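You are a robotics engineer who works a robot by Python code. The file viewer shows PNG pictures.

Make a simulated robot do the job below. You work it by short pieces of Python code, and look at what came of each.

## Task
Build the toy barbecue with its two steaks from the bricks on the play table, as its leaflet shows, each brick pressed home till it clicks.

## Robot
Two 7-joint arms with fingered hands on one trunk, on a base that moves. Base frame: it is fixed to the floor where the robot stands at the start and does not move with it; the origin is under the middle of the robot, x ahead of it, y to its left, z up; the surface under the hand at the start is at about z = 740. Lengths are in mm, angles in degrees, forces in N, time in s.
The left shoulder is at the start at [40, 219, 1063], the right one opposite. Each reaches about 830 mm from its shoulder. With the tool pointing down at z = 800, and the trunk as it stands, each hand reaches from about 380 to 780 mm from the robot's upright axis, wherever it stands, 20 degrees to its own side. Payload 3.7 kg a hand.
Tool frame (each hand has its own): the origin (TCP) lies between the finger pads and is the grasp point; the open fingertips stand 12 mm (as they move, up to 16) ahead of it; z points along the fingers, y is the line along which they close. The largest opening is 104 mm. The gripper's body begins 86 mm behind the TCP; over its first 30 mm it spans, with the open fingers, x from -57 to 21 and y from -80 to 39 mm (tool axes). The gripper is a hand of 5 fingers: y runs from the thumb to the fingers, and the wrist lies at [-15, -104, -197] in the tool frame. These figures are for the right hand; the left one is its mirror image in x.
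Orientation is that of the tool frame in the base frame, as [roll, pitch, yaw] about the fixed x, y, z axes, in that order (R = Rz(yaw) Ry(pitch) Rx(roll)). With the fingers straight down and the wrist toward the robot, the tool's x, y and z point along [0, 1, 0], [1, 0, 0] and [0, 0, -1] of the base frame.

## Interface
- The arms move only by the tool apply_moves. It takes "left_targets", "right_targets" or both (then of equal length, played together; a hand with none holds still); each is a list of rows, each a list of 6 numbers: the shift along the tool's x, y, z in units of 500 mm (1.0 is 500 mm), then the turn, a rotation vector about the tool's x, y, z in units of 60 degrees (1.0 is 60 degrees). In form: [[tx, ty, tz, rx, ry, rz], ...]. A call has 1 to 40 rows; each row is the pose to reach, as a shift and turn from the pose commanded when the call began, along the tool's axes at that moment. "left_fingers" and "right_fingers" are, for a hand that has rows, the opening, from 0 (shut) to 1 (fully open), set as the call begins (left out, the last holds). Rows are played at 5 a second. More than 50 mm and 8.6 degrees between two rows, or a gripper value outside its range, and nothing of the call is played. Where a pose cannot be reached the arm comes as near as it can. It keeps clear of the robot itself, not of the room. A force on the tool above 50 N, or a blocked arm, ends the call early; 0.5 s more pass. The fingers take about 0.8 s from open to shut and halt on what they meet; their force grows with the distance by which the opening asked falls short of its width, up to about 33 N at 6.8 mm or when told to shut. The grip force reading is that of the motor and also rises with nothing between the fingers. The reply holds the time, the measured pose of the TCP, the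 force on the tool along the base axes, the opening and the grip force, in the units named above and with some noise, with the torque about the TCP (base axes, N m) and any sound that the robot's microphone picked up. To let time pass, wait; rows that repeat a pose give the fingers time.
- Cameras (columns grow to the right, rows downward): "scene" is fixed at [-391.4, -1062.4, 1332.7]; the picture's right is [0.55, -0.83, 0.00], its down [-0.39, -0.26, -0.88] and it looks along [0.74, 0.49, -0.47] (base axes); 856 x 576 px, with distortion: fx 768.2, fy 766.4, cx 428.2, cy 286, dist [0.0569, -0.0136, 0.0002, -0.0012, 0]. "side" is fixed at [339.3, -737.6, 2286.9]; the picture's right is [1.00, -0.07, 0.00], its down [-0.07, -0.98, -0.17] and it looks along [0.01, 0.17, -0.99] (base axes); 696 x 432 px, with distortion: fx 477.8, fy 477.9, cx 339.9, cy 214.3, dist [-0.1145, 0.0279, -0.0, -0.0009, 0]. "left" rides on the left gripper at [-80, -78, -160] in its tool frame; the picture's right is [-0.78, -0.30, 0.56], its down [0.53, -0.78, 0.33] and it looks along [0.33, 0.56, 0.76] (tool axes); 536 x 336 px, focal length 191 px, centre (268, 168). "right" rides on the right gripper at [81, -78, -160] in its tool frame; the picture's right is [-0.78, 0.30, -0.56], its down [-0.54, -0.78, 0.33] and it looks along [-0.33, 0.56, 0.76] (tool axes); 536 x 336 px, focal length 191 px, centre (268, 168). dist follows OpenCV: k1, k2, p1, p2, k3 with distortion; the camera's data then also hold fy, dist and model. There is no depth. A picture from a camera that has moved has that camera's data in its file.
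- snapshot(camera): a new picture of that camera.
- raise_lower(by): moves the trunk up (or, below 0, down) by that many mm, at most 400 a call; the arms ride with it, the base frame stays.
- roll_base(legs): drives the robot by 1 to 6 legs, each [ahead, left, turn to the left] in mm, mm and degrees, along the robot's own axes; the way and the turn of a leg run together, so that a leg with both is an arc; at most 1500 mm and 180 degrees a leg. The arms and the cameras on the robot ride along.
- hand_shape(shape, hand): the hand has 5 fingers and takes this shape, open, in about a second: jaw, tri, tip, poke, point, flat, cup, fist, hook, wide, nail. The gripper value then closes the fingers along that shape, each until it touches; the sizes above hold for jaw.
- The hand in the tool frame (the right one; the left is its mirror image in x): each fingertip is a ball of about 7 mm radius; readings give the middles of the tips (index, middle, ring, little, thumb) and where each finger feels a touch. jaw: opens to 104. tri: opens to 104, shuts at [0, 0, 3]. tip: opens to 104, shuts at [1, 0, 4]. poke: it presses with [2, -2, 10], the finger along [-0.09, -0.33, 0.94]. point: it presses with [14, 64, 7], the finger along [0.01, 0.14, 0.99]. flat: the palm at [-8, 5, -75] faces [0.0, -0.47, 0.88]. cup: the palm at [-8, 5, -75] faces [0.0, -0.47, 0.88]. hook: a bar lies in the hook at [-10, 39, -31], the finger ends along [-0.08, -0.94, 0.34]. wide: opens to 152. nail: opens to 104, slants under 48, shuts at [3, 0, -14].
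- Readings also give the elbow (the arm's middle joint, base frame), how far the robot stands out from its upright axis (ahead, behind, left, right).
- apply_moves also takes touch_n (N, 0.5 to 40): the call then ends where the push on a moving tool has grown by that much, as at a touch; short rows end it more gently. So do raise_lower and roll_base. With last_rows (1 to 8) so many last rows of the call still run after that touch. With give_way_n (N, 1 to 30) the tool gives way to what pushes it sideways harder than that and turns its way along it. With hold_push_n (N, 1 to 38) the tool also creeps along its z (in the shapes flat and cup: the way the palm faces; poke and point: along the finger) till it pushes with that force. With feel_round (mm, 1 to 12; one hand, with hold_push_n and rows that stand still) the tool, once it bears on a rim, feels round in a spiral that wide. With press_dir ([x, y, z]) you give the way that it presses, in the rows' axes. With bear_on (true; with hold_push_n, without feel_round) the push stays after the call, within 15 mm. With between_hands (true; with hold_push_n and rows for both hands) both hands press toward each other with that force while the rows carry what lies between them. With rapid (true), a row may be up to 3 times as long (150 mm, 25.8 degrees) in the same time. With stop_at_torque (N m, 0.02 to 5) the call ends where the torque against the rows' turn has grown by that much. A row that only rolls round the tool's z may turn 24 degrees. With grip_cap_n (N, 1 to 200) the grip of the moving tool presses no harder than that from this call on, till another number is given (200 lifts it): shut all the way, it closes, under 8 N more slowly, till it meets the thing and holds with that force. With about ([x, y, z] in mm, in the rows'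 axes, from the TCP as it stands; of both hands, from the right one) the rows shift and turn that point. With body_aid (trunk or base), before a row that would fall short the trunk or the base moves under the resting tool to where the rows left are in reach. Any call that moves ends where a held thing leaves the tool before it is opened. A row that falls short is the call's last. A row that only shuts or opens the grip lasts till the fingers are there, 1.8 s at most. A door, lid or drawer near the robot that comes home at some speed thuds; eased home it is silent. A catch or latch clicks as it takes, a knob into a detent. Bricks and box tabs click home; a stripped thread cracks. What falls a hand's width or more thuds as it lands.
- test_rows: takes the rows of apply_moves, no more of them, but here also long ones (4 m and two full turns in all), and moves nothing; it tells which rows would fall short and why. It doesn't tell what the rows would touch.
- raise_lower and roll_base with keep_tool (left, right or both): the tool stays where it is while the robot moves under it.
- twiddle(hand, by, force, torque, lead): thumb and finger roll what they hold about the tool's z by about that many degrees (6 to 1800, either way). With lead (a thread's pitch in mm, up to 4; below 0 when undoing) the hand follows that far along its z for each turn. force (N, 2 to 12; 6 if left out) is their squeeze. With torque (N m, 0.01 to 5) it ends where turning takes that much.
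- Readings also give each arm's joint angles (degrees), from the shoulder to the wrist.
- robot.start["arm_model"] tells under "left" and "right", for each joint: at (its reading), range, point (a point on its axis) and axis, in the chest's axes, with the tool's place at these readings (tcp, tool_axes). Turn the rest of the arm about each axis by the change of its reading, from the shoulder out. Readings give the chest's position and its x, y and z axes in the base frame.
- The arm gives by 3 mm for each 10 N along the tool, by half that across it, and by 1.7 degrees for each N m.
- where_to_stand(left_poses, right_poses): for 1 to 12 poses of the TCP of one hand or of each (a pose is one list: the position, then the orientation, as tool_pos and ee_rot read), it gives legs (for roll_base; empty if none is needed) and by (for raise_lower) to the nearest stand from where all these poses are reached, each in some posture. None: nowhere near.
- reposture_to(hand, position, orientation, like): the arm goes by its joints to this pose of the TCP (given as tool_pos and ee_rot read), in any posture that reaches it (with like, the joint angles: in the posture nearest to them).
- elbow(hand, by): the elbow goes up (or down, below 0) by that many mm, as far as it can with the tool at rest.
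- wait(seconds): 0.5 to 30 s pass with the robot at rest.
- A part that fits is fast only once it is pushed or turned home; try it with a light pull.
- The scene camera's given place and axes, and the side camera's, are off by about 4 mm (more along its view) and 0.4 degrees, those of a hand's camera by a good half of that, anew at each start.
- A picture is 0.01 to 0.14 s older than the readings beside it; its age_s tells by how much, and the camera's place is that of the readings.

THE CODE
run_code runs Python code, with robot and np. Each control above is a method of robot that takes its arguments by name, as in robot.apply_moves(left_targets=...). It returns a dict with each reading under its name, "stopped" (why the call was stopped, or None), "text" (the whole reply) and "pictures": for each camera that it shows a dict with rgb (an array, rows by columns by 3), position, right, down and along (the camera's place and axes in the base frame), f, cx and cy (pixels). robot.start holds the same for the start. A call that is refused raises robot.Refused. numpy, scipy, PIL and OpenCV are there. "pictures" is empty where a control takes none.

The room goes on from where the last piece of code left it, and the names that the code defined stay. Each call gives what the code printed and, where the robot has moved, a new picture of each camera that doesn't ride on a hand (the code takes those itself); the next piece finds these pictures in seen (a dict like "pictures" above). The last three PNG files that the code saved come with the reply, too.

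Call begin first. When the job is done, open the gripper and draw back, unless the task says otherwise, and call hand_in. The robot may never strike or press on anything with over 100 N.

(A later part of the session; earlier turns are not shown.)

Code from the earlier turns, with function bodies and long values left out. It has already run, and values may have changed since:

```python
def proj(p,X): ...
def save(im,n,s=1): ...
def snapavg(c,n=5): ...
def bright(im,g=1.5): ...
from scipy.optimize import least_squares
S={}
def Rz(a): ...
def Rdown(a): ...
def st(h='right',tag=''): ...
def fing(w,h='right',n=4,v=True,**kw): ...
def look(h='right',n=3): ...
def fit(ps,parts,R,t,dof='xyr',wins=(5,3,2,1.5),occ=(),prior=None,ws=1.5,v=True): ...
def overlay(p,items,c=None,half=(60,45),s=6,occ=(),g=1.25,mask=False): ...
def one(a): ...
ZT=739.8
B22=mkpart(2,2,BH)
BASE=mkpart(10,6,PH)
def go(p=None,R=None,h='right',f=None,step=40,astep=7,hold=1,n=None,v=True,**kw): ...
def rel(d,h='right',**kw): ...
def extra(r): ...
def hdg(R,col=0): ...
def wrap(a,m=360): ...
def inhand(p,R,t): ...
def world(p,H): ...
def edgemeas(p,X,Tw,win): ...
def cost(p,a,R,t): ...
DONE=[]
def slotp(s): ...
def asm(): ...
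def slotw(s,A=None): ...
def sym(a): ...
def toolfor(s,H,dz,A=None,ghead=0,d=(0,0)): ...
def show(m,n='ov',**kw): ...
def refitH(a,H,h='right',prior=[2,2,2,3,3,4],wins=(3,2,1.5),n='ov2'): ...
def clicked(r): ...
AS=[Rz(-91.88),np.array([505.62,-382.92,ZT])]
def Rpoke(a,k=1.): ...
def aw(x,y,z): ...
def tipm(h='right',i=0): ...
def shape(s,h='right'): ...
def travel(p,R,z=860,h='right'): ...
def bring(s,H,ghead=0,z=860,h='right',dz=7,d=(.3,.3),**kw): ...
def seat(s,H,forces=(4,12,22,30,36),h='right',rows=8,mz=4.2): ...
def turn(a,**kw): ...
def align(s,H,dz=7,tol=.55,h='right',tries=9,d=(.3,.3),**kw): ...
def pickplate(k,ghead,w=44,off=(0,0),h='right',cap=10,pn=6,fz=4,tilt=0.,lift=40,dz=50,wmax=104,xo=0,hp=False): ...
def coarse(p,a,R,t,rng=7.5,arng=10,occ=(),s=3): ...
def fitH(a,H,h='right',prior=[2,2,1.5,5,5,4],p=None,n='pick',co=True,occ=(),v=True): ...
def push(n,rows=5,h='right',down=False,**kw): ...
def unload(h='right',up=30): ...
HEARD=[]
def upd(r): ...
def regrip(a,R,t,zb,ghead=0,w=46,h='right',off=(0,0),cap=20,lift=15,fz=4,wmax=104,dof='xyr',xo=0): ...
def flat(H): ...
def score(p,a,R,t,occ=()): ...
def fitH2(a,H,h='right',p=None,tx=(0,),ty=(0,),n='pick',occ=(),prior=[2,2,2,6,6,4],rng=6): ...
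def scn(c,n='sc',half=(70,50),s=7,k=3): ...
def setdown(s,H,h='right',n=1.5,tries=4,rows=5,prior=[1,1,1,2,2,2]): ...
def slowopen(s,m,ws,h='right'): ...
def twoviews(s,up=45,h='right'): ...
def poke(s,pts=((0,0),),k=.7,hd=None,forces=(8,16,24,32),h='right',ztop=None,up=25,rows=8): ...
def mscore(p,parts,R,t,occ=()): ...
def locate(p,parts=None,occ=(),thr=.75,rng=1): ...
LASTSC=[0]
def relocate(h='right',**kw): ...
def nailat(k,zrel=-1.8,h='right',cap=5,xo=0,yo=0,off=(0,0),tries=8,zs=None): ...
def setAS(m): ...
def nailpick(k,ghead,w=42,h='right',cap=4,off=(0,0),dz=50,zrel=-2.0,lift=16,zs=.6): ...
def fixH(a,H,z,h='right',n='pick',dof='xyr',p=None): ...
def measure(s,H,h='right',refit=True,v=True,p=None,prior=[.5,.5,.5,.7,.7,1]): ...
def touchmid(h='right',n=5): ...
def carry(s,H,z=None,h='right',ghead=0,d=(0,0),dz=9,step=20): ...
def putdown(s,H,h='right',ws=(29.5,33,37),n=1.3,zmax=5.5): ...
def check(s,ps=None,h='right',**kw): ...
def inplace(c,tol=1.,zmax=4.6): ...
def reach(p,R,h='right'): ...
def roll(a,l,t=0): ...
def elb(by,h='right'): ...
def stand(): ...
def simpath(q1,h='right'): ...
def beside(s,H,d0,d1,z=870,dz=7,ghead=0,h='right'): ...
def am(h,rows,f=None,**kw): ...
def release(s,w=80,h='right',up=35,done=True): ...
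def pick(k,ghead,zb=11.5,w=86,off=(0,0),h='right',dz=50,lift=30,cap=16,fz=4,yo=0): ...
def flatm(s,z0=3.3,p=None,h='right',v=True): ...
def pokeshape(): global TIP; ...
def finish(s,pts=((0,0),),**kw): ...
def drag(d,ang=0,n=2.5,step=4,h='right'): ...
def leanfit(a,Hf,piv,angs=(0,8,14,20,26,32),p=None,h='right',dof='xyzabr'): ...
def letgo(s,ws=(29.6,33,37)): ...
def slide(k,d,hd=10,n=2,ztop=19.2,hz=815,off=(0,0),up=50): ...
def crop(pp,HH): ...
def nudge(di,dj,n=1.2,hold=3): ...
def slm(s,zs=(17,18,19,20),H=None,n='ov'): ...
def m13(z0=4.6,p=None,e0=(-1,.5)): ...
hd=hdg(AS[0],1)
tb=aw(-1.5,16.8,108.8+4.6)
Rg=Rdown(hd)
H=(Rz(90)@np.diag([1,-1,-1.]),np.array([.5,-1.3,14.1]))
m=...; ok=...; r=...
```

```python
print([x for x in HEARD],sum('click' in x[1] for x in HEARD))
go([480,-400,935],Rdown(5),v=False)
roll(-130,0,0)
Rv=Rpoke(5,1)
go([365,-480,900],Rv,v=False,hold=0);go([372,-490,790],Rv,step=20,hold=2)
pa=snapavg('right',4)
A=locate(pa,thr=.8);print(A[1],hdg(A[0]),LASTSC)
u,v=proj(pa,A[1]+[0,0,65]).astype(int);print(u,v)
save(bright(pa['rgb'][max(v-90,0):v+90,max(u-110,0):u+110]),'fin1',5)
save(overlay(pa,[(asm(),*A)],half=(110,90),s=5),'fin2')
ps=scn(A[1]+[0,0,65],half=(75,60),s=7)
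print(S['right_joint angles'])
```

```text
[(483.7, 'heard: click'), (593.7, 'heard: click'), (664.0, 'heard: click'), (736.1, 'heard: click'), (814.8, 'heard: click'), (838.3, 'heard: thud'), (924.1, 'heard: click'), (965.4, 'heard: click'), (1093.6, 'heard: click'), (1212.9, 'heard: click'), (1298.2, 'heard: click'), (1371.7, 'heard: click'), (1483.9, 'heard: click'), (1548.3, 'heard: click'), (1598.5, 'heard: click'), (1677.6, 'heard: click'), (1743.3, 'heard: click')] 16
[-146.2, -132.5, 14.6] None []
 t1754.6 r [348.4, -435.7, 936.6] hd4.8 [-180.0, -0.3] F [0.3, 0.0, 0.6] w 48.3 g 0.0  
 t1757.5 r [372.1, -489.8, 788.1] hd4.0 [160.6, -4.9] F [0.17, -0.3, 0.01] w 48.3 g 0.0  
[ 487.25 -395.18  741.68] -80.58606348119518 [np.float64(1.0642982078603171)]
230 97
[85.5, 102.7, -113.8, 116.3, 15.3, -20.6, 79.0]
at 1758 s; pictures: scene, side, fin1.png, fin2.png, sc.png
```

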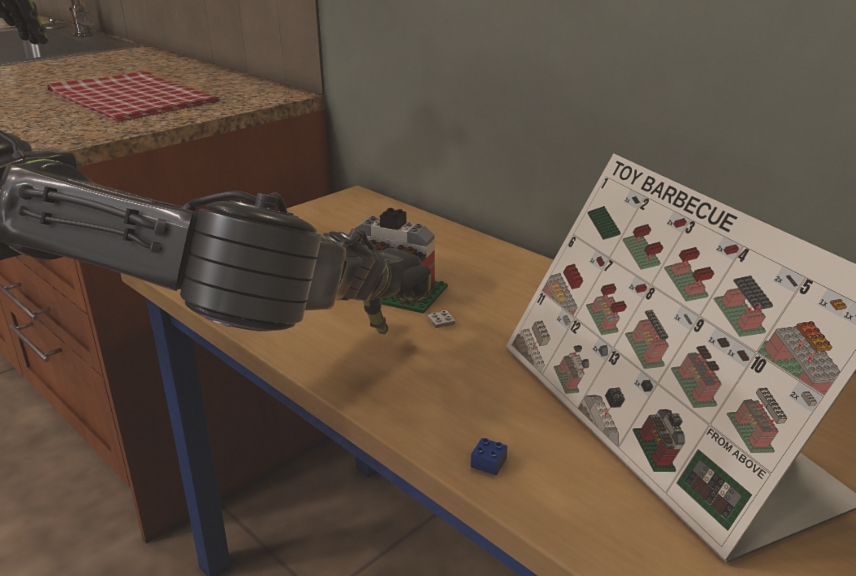

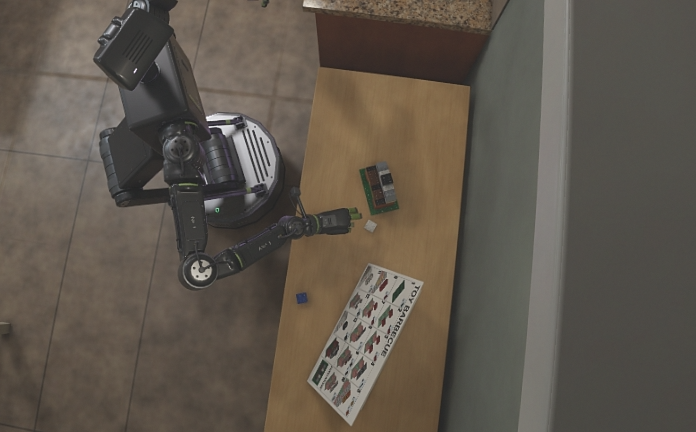

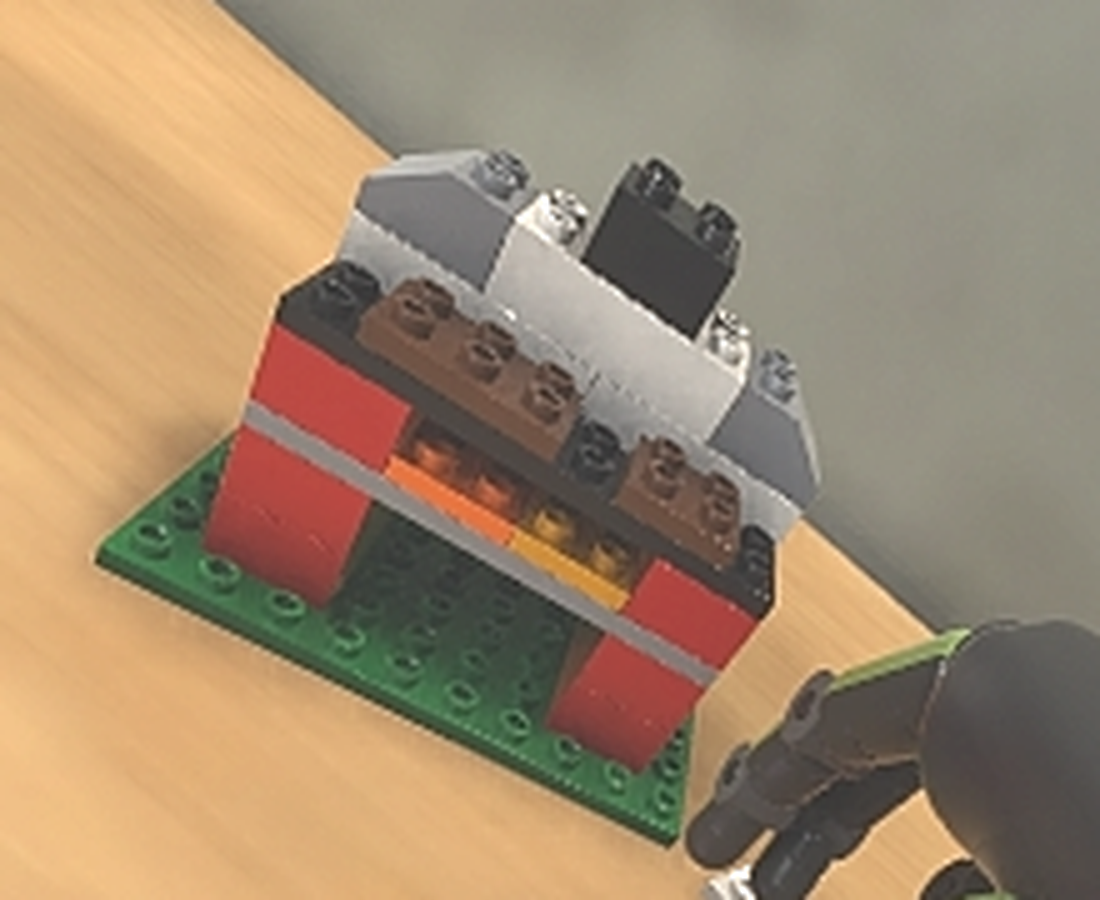

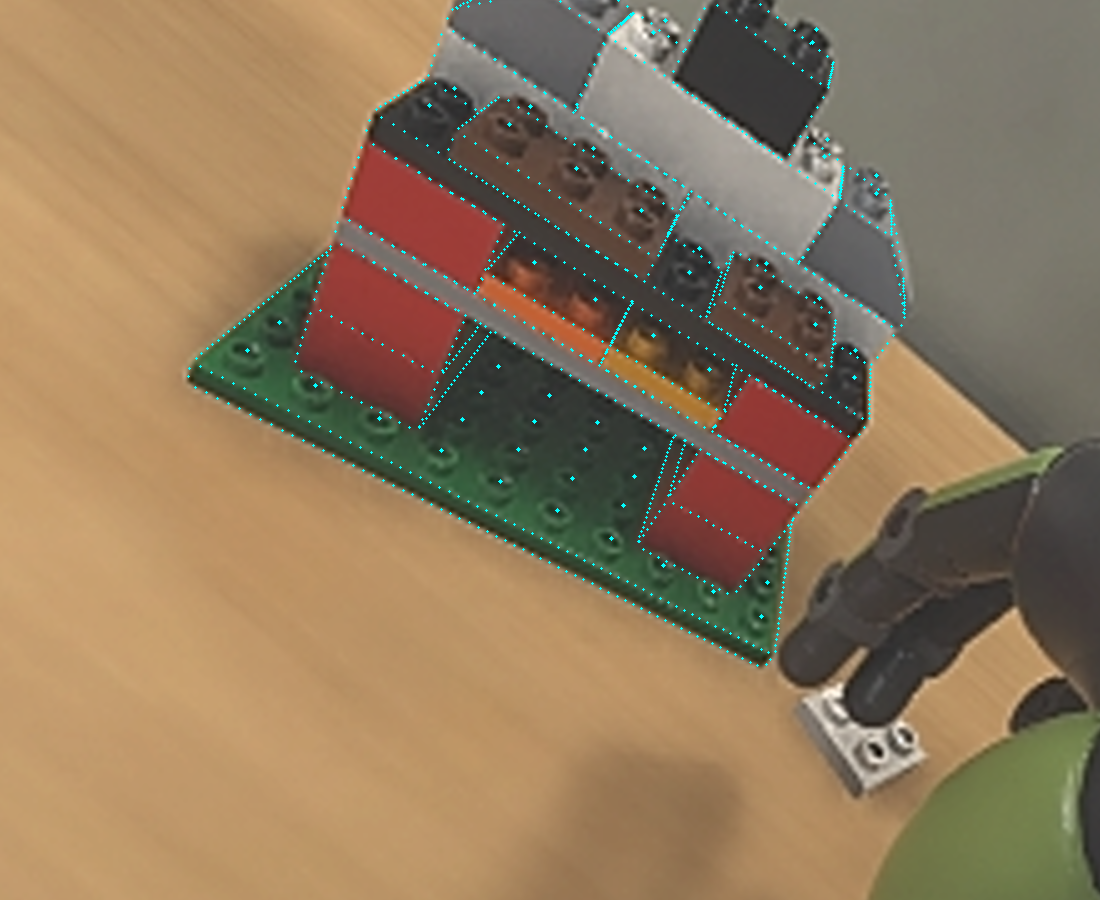

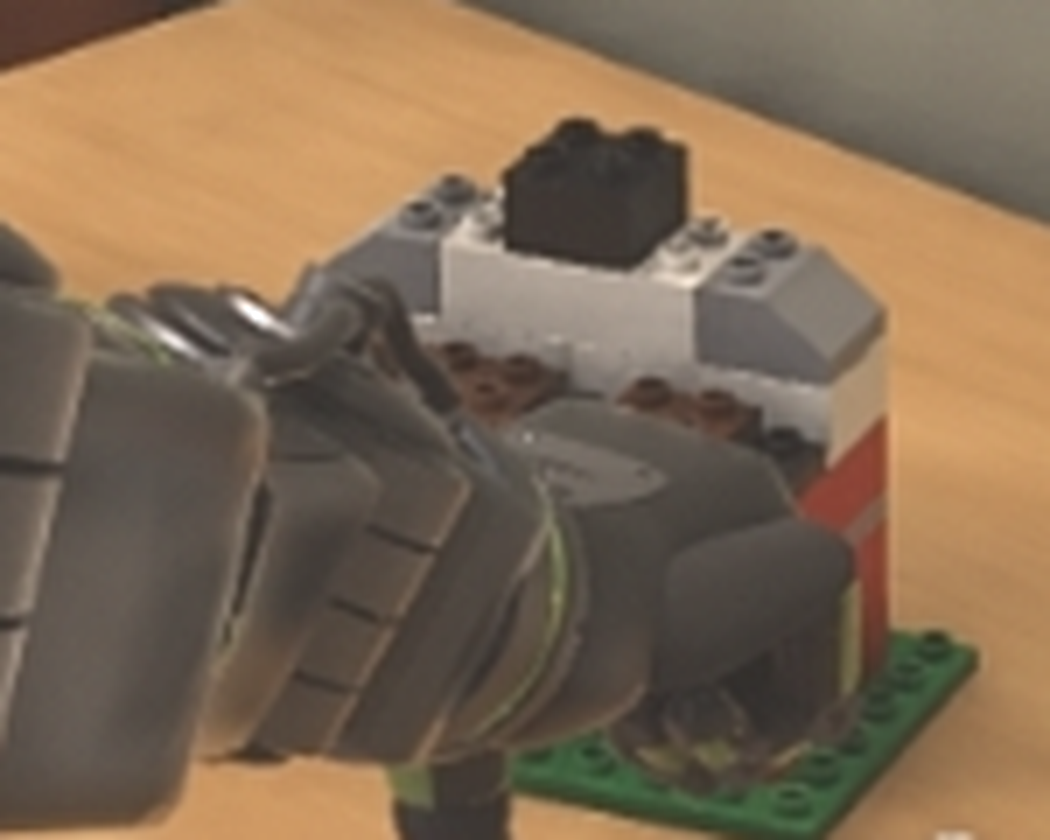

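```python
go([365,-480,900],Rpoke(5,1),v=False,hold=0)
go([350,-400,1000],Rdown(5),f=1.0,v=False)
shape('jaw');roll(-100,0,0)
ps=snapavg('scene',4);p0=robot.start['pictures']['scene']
save(np.vstack([bright(p0['rgb'][150:576,100:856]),bright(ps['rgb'][150:576,100:856])]),'cmp',1.5)
u,v=proj(ps,AS[1]+[0,0,60]).astype(int);save(bright(ps['rgb'][v-65:v+65,u-80:u+80]),'sc',7)
st();print(S['left_tool_pos'],S['left_grip_width'])
```

```text
[-240.9, -160.5, 14.9] None []
 t1762.8 r [254.2, -423.4, 999.1] hd5.0 [-179.9, 0.0] F [0.7, 0.4, 0.2] w 98.5 g 0.0  
 t1762.8 r [254.2, -423.4, 999.1] hd5.0 [-179.9, 0.0] F [0.7, 0.4, 0.2] w 98.5 g 0.0  
[146.6, 58.4, 1112.6] 103.7
at 1763 s; pictures: scene, side, cmp.png, sc.png
```

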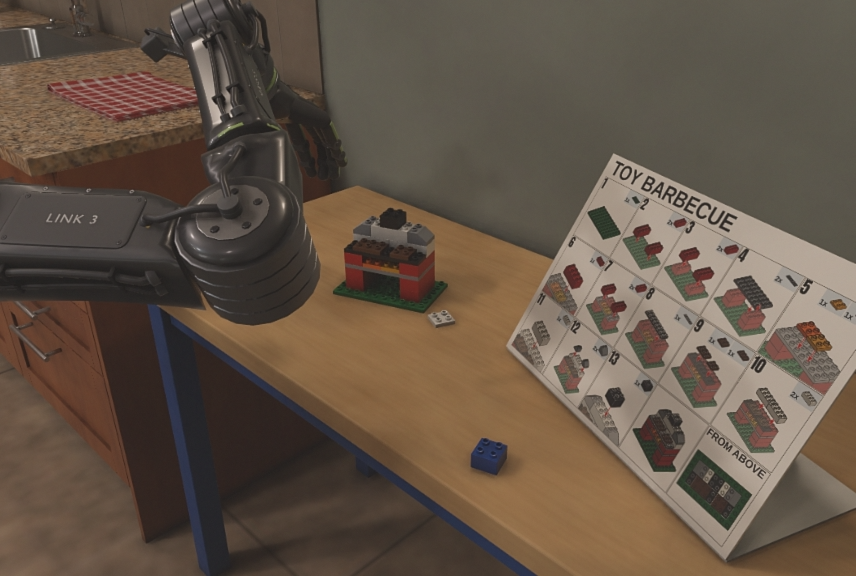

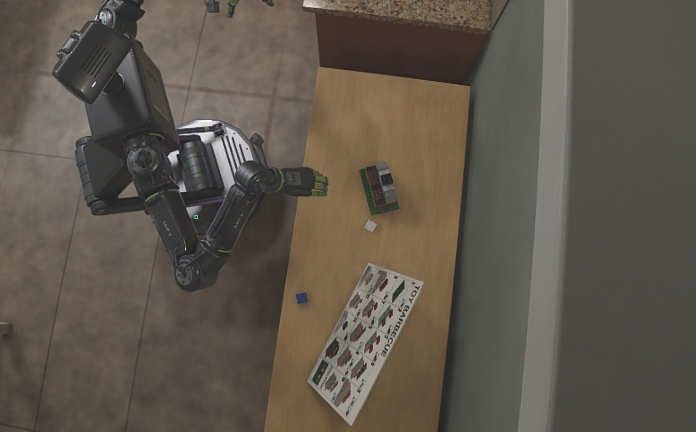

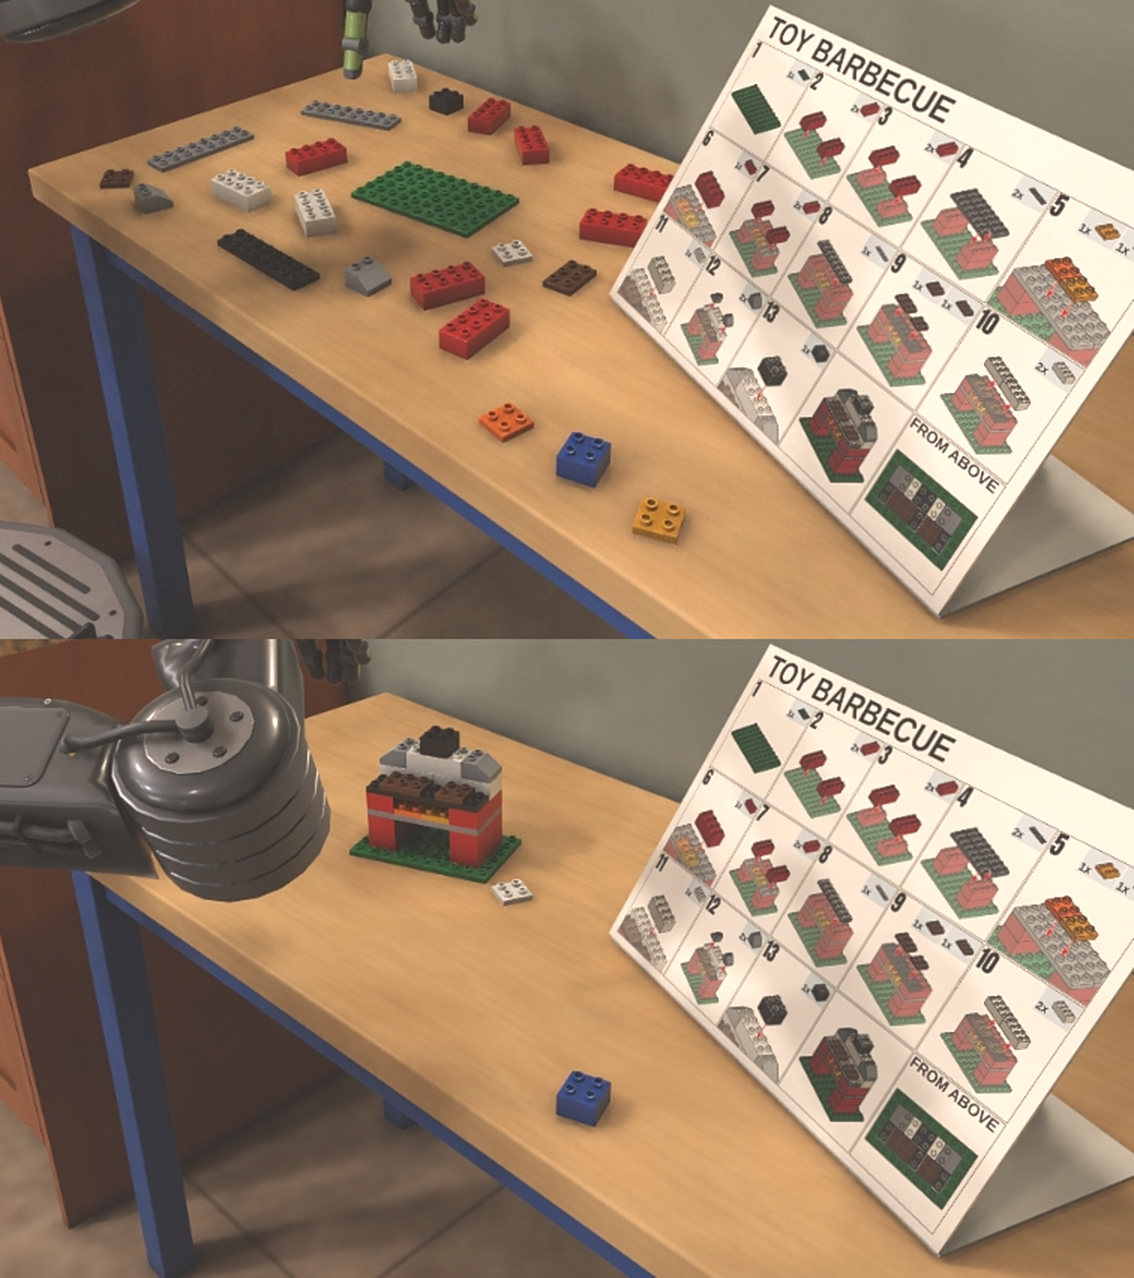

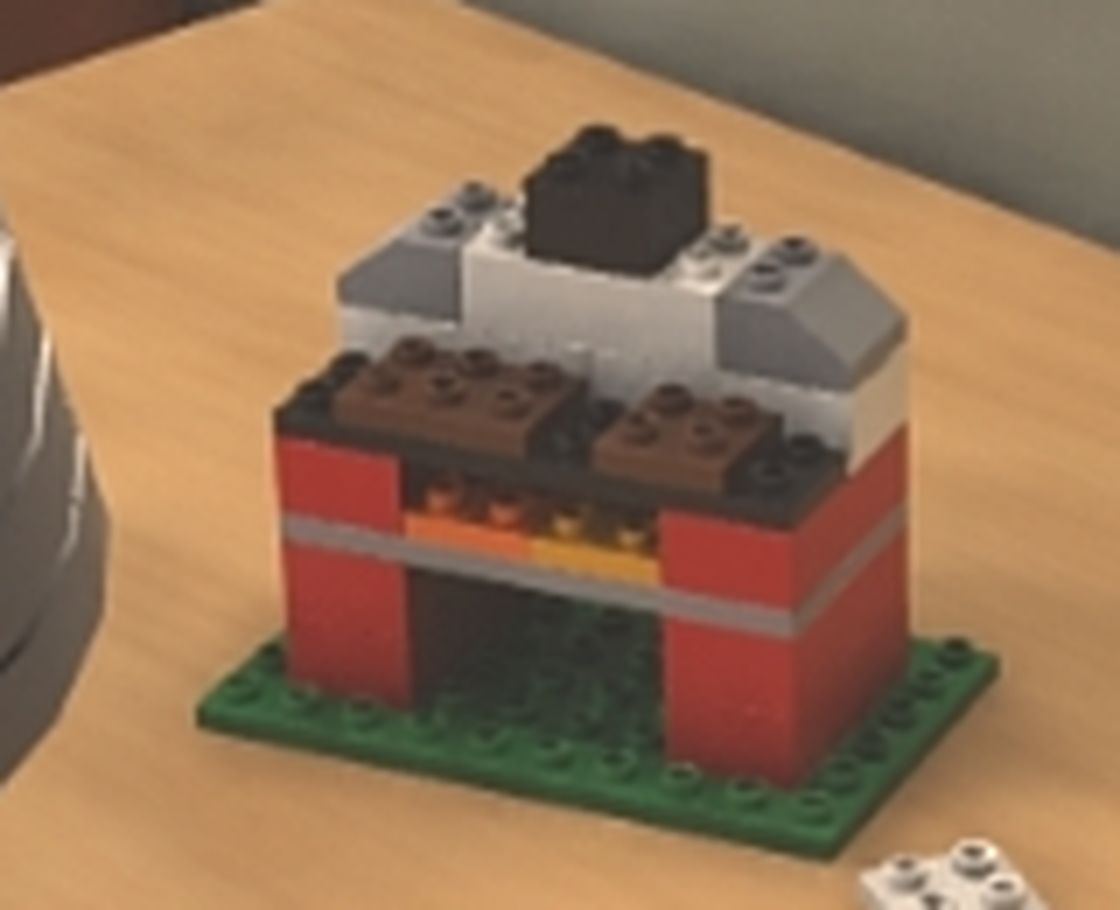

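```python
def back(p,uv,z):
    f=lambda xy:proj(p,np.array([xy[0],xy[1],z]))-uv
    return least_squares(f,[500.,-400.]).x
c0=[back(p0,np.array([100+u/1.5,150+v/1.5]),ZT+6.4) for u,v in((352,190),(470,230),(519,200),(406,163))]
c1=[back(ps,np.array([100+u/1.5,150+(v-639)/1.5]),ZT+6.4) for u,v in((350,849),(488,876),(522,839))]
ang=lambda a,b:np.degrees(np.arctan2(*(b-a)[::-1]))
print(ang(c0[0],c0[1]),ang(c1[0],c1[1]),(c0[0]+c0[2])/2,(c1[0]+c1[2])/2)
```

```text
-90.86984912677852 -78.04200406128942 [ 506.13 -392.99] [ 488.44 -408.35]
at 1763 s; pictures: none, as the robot has not moved
```

Request:
hand_in()

```text
Handed in.
```

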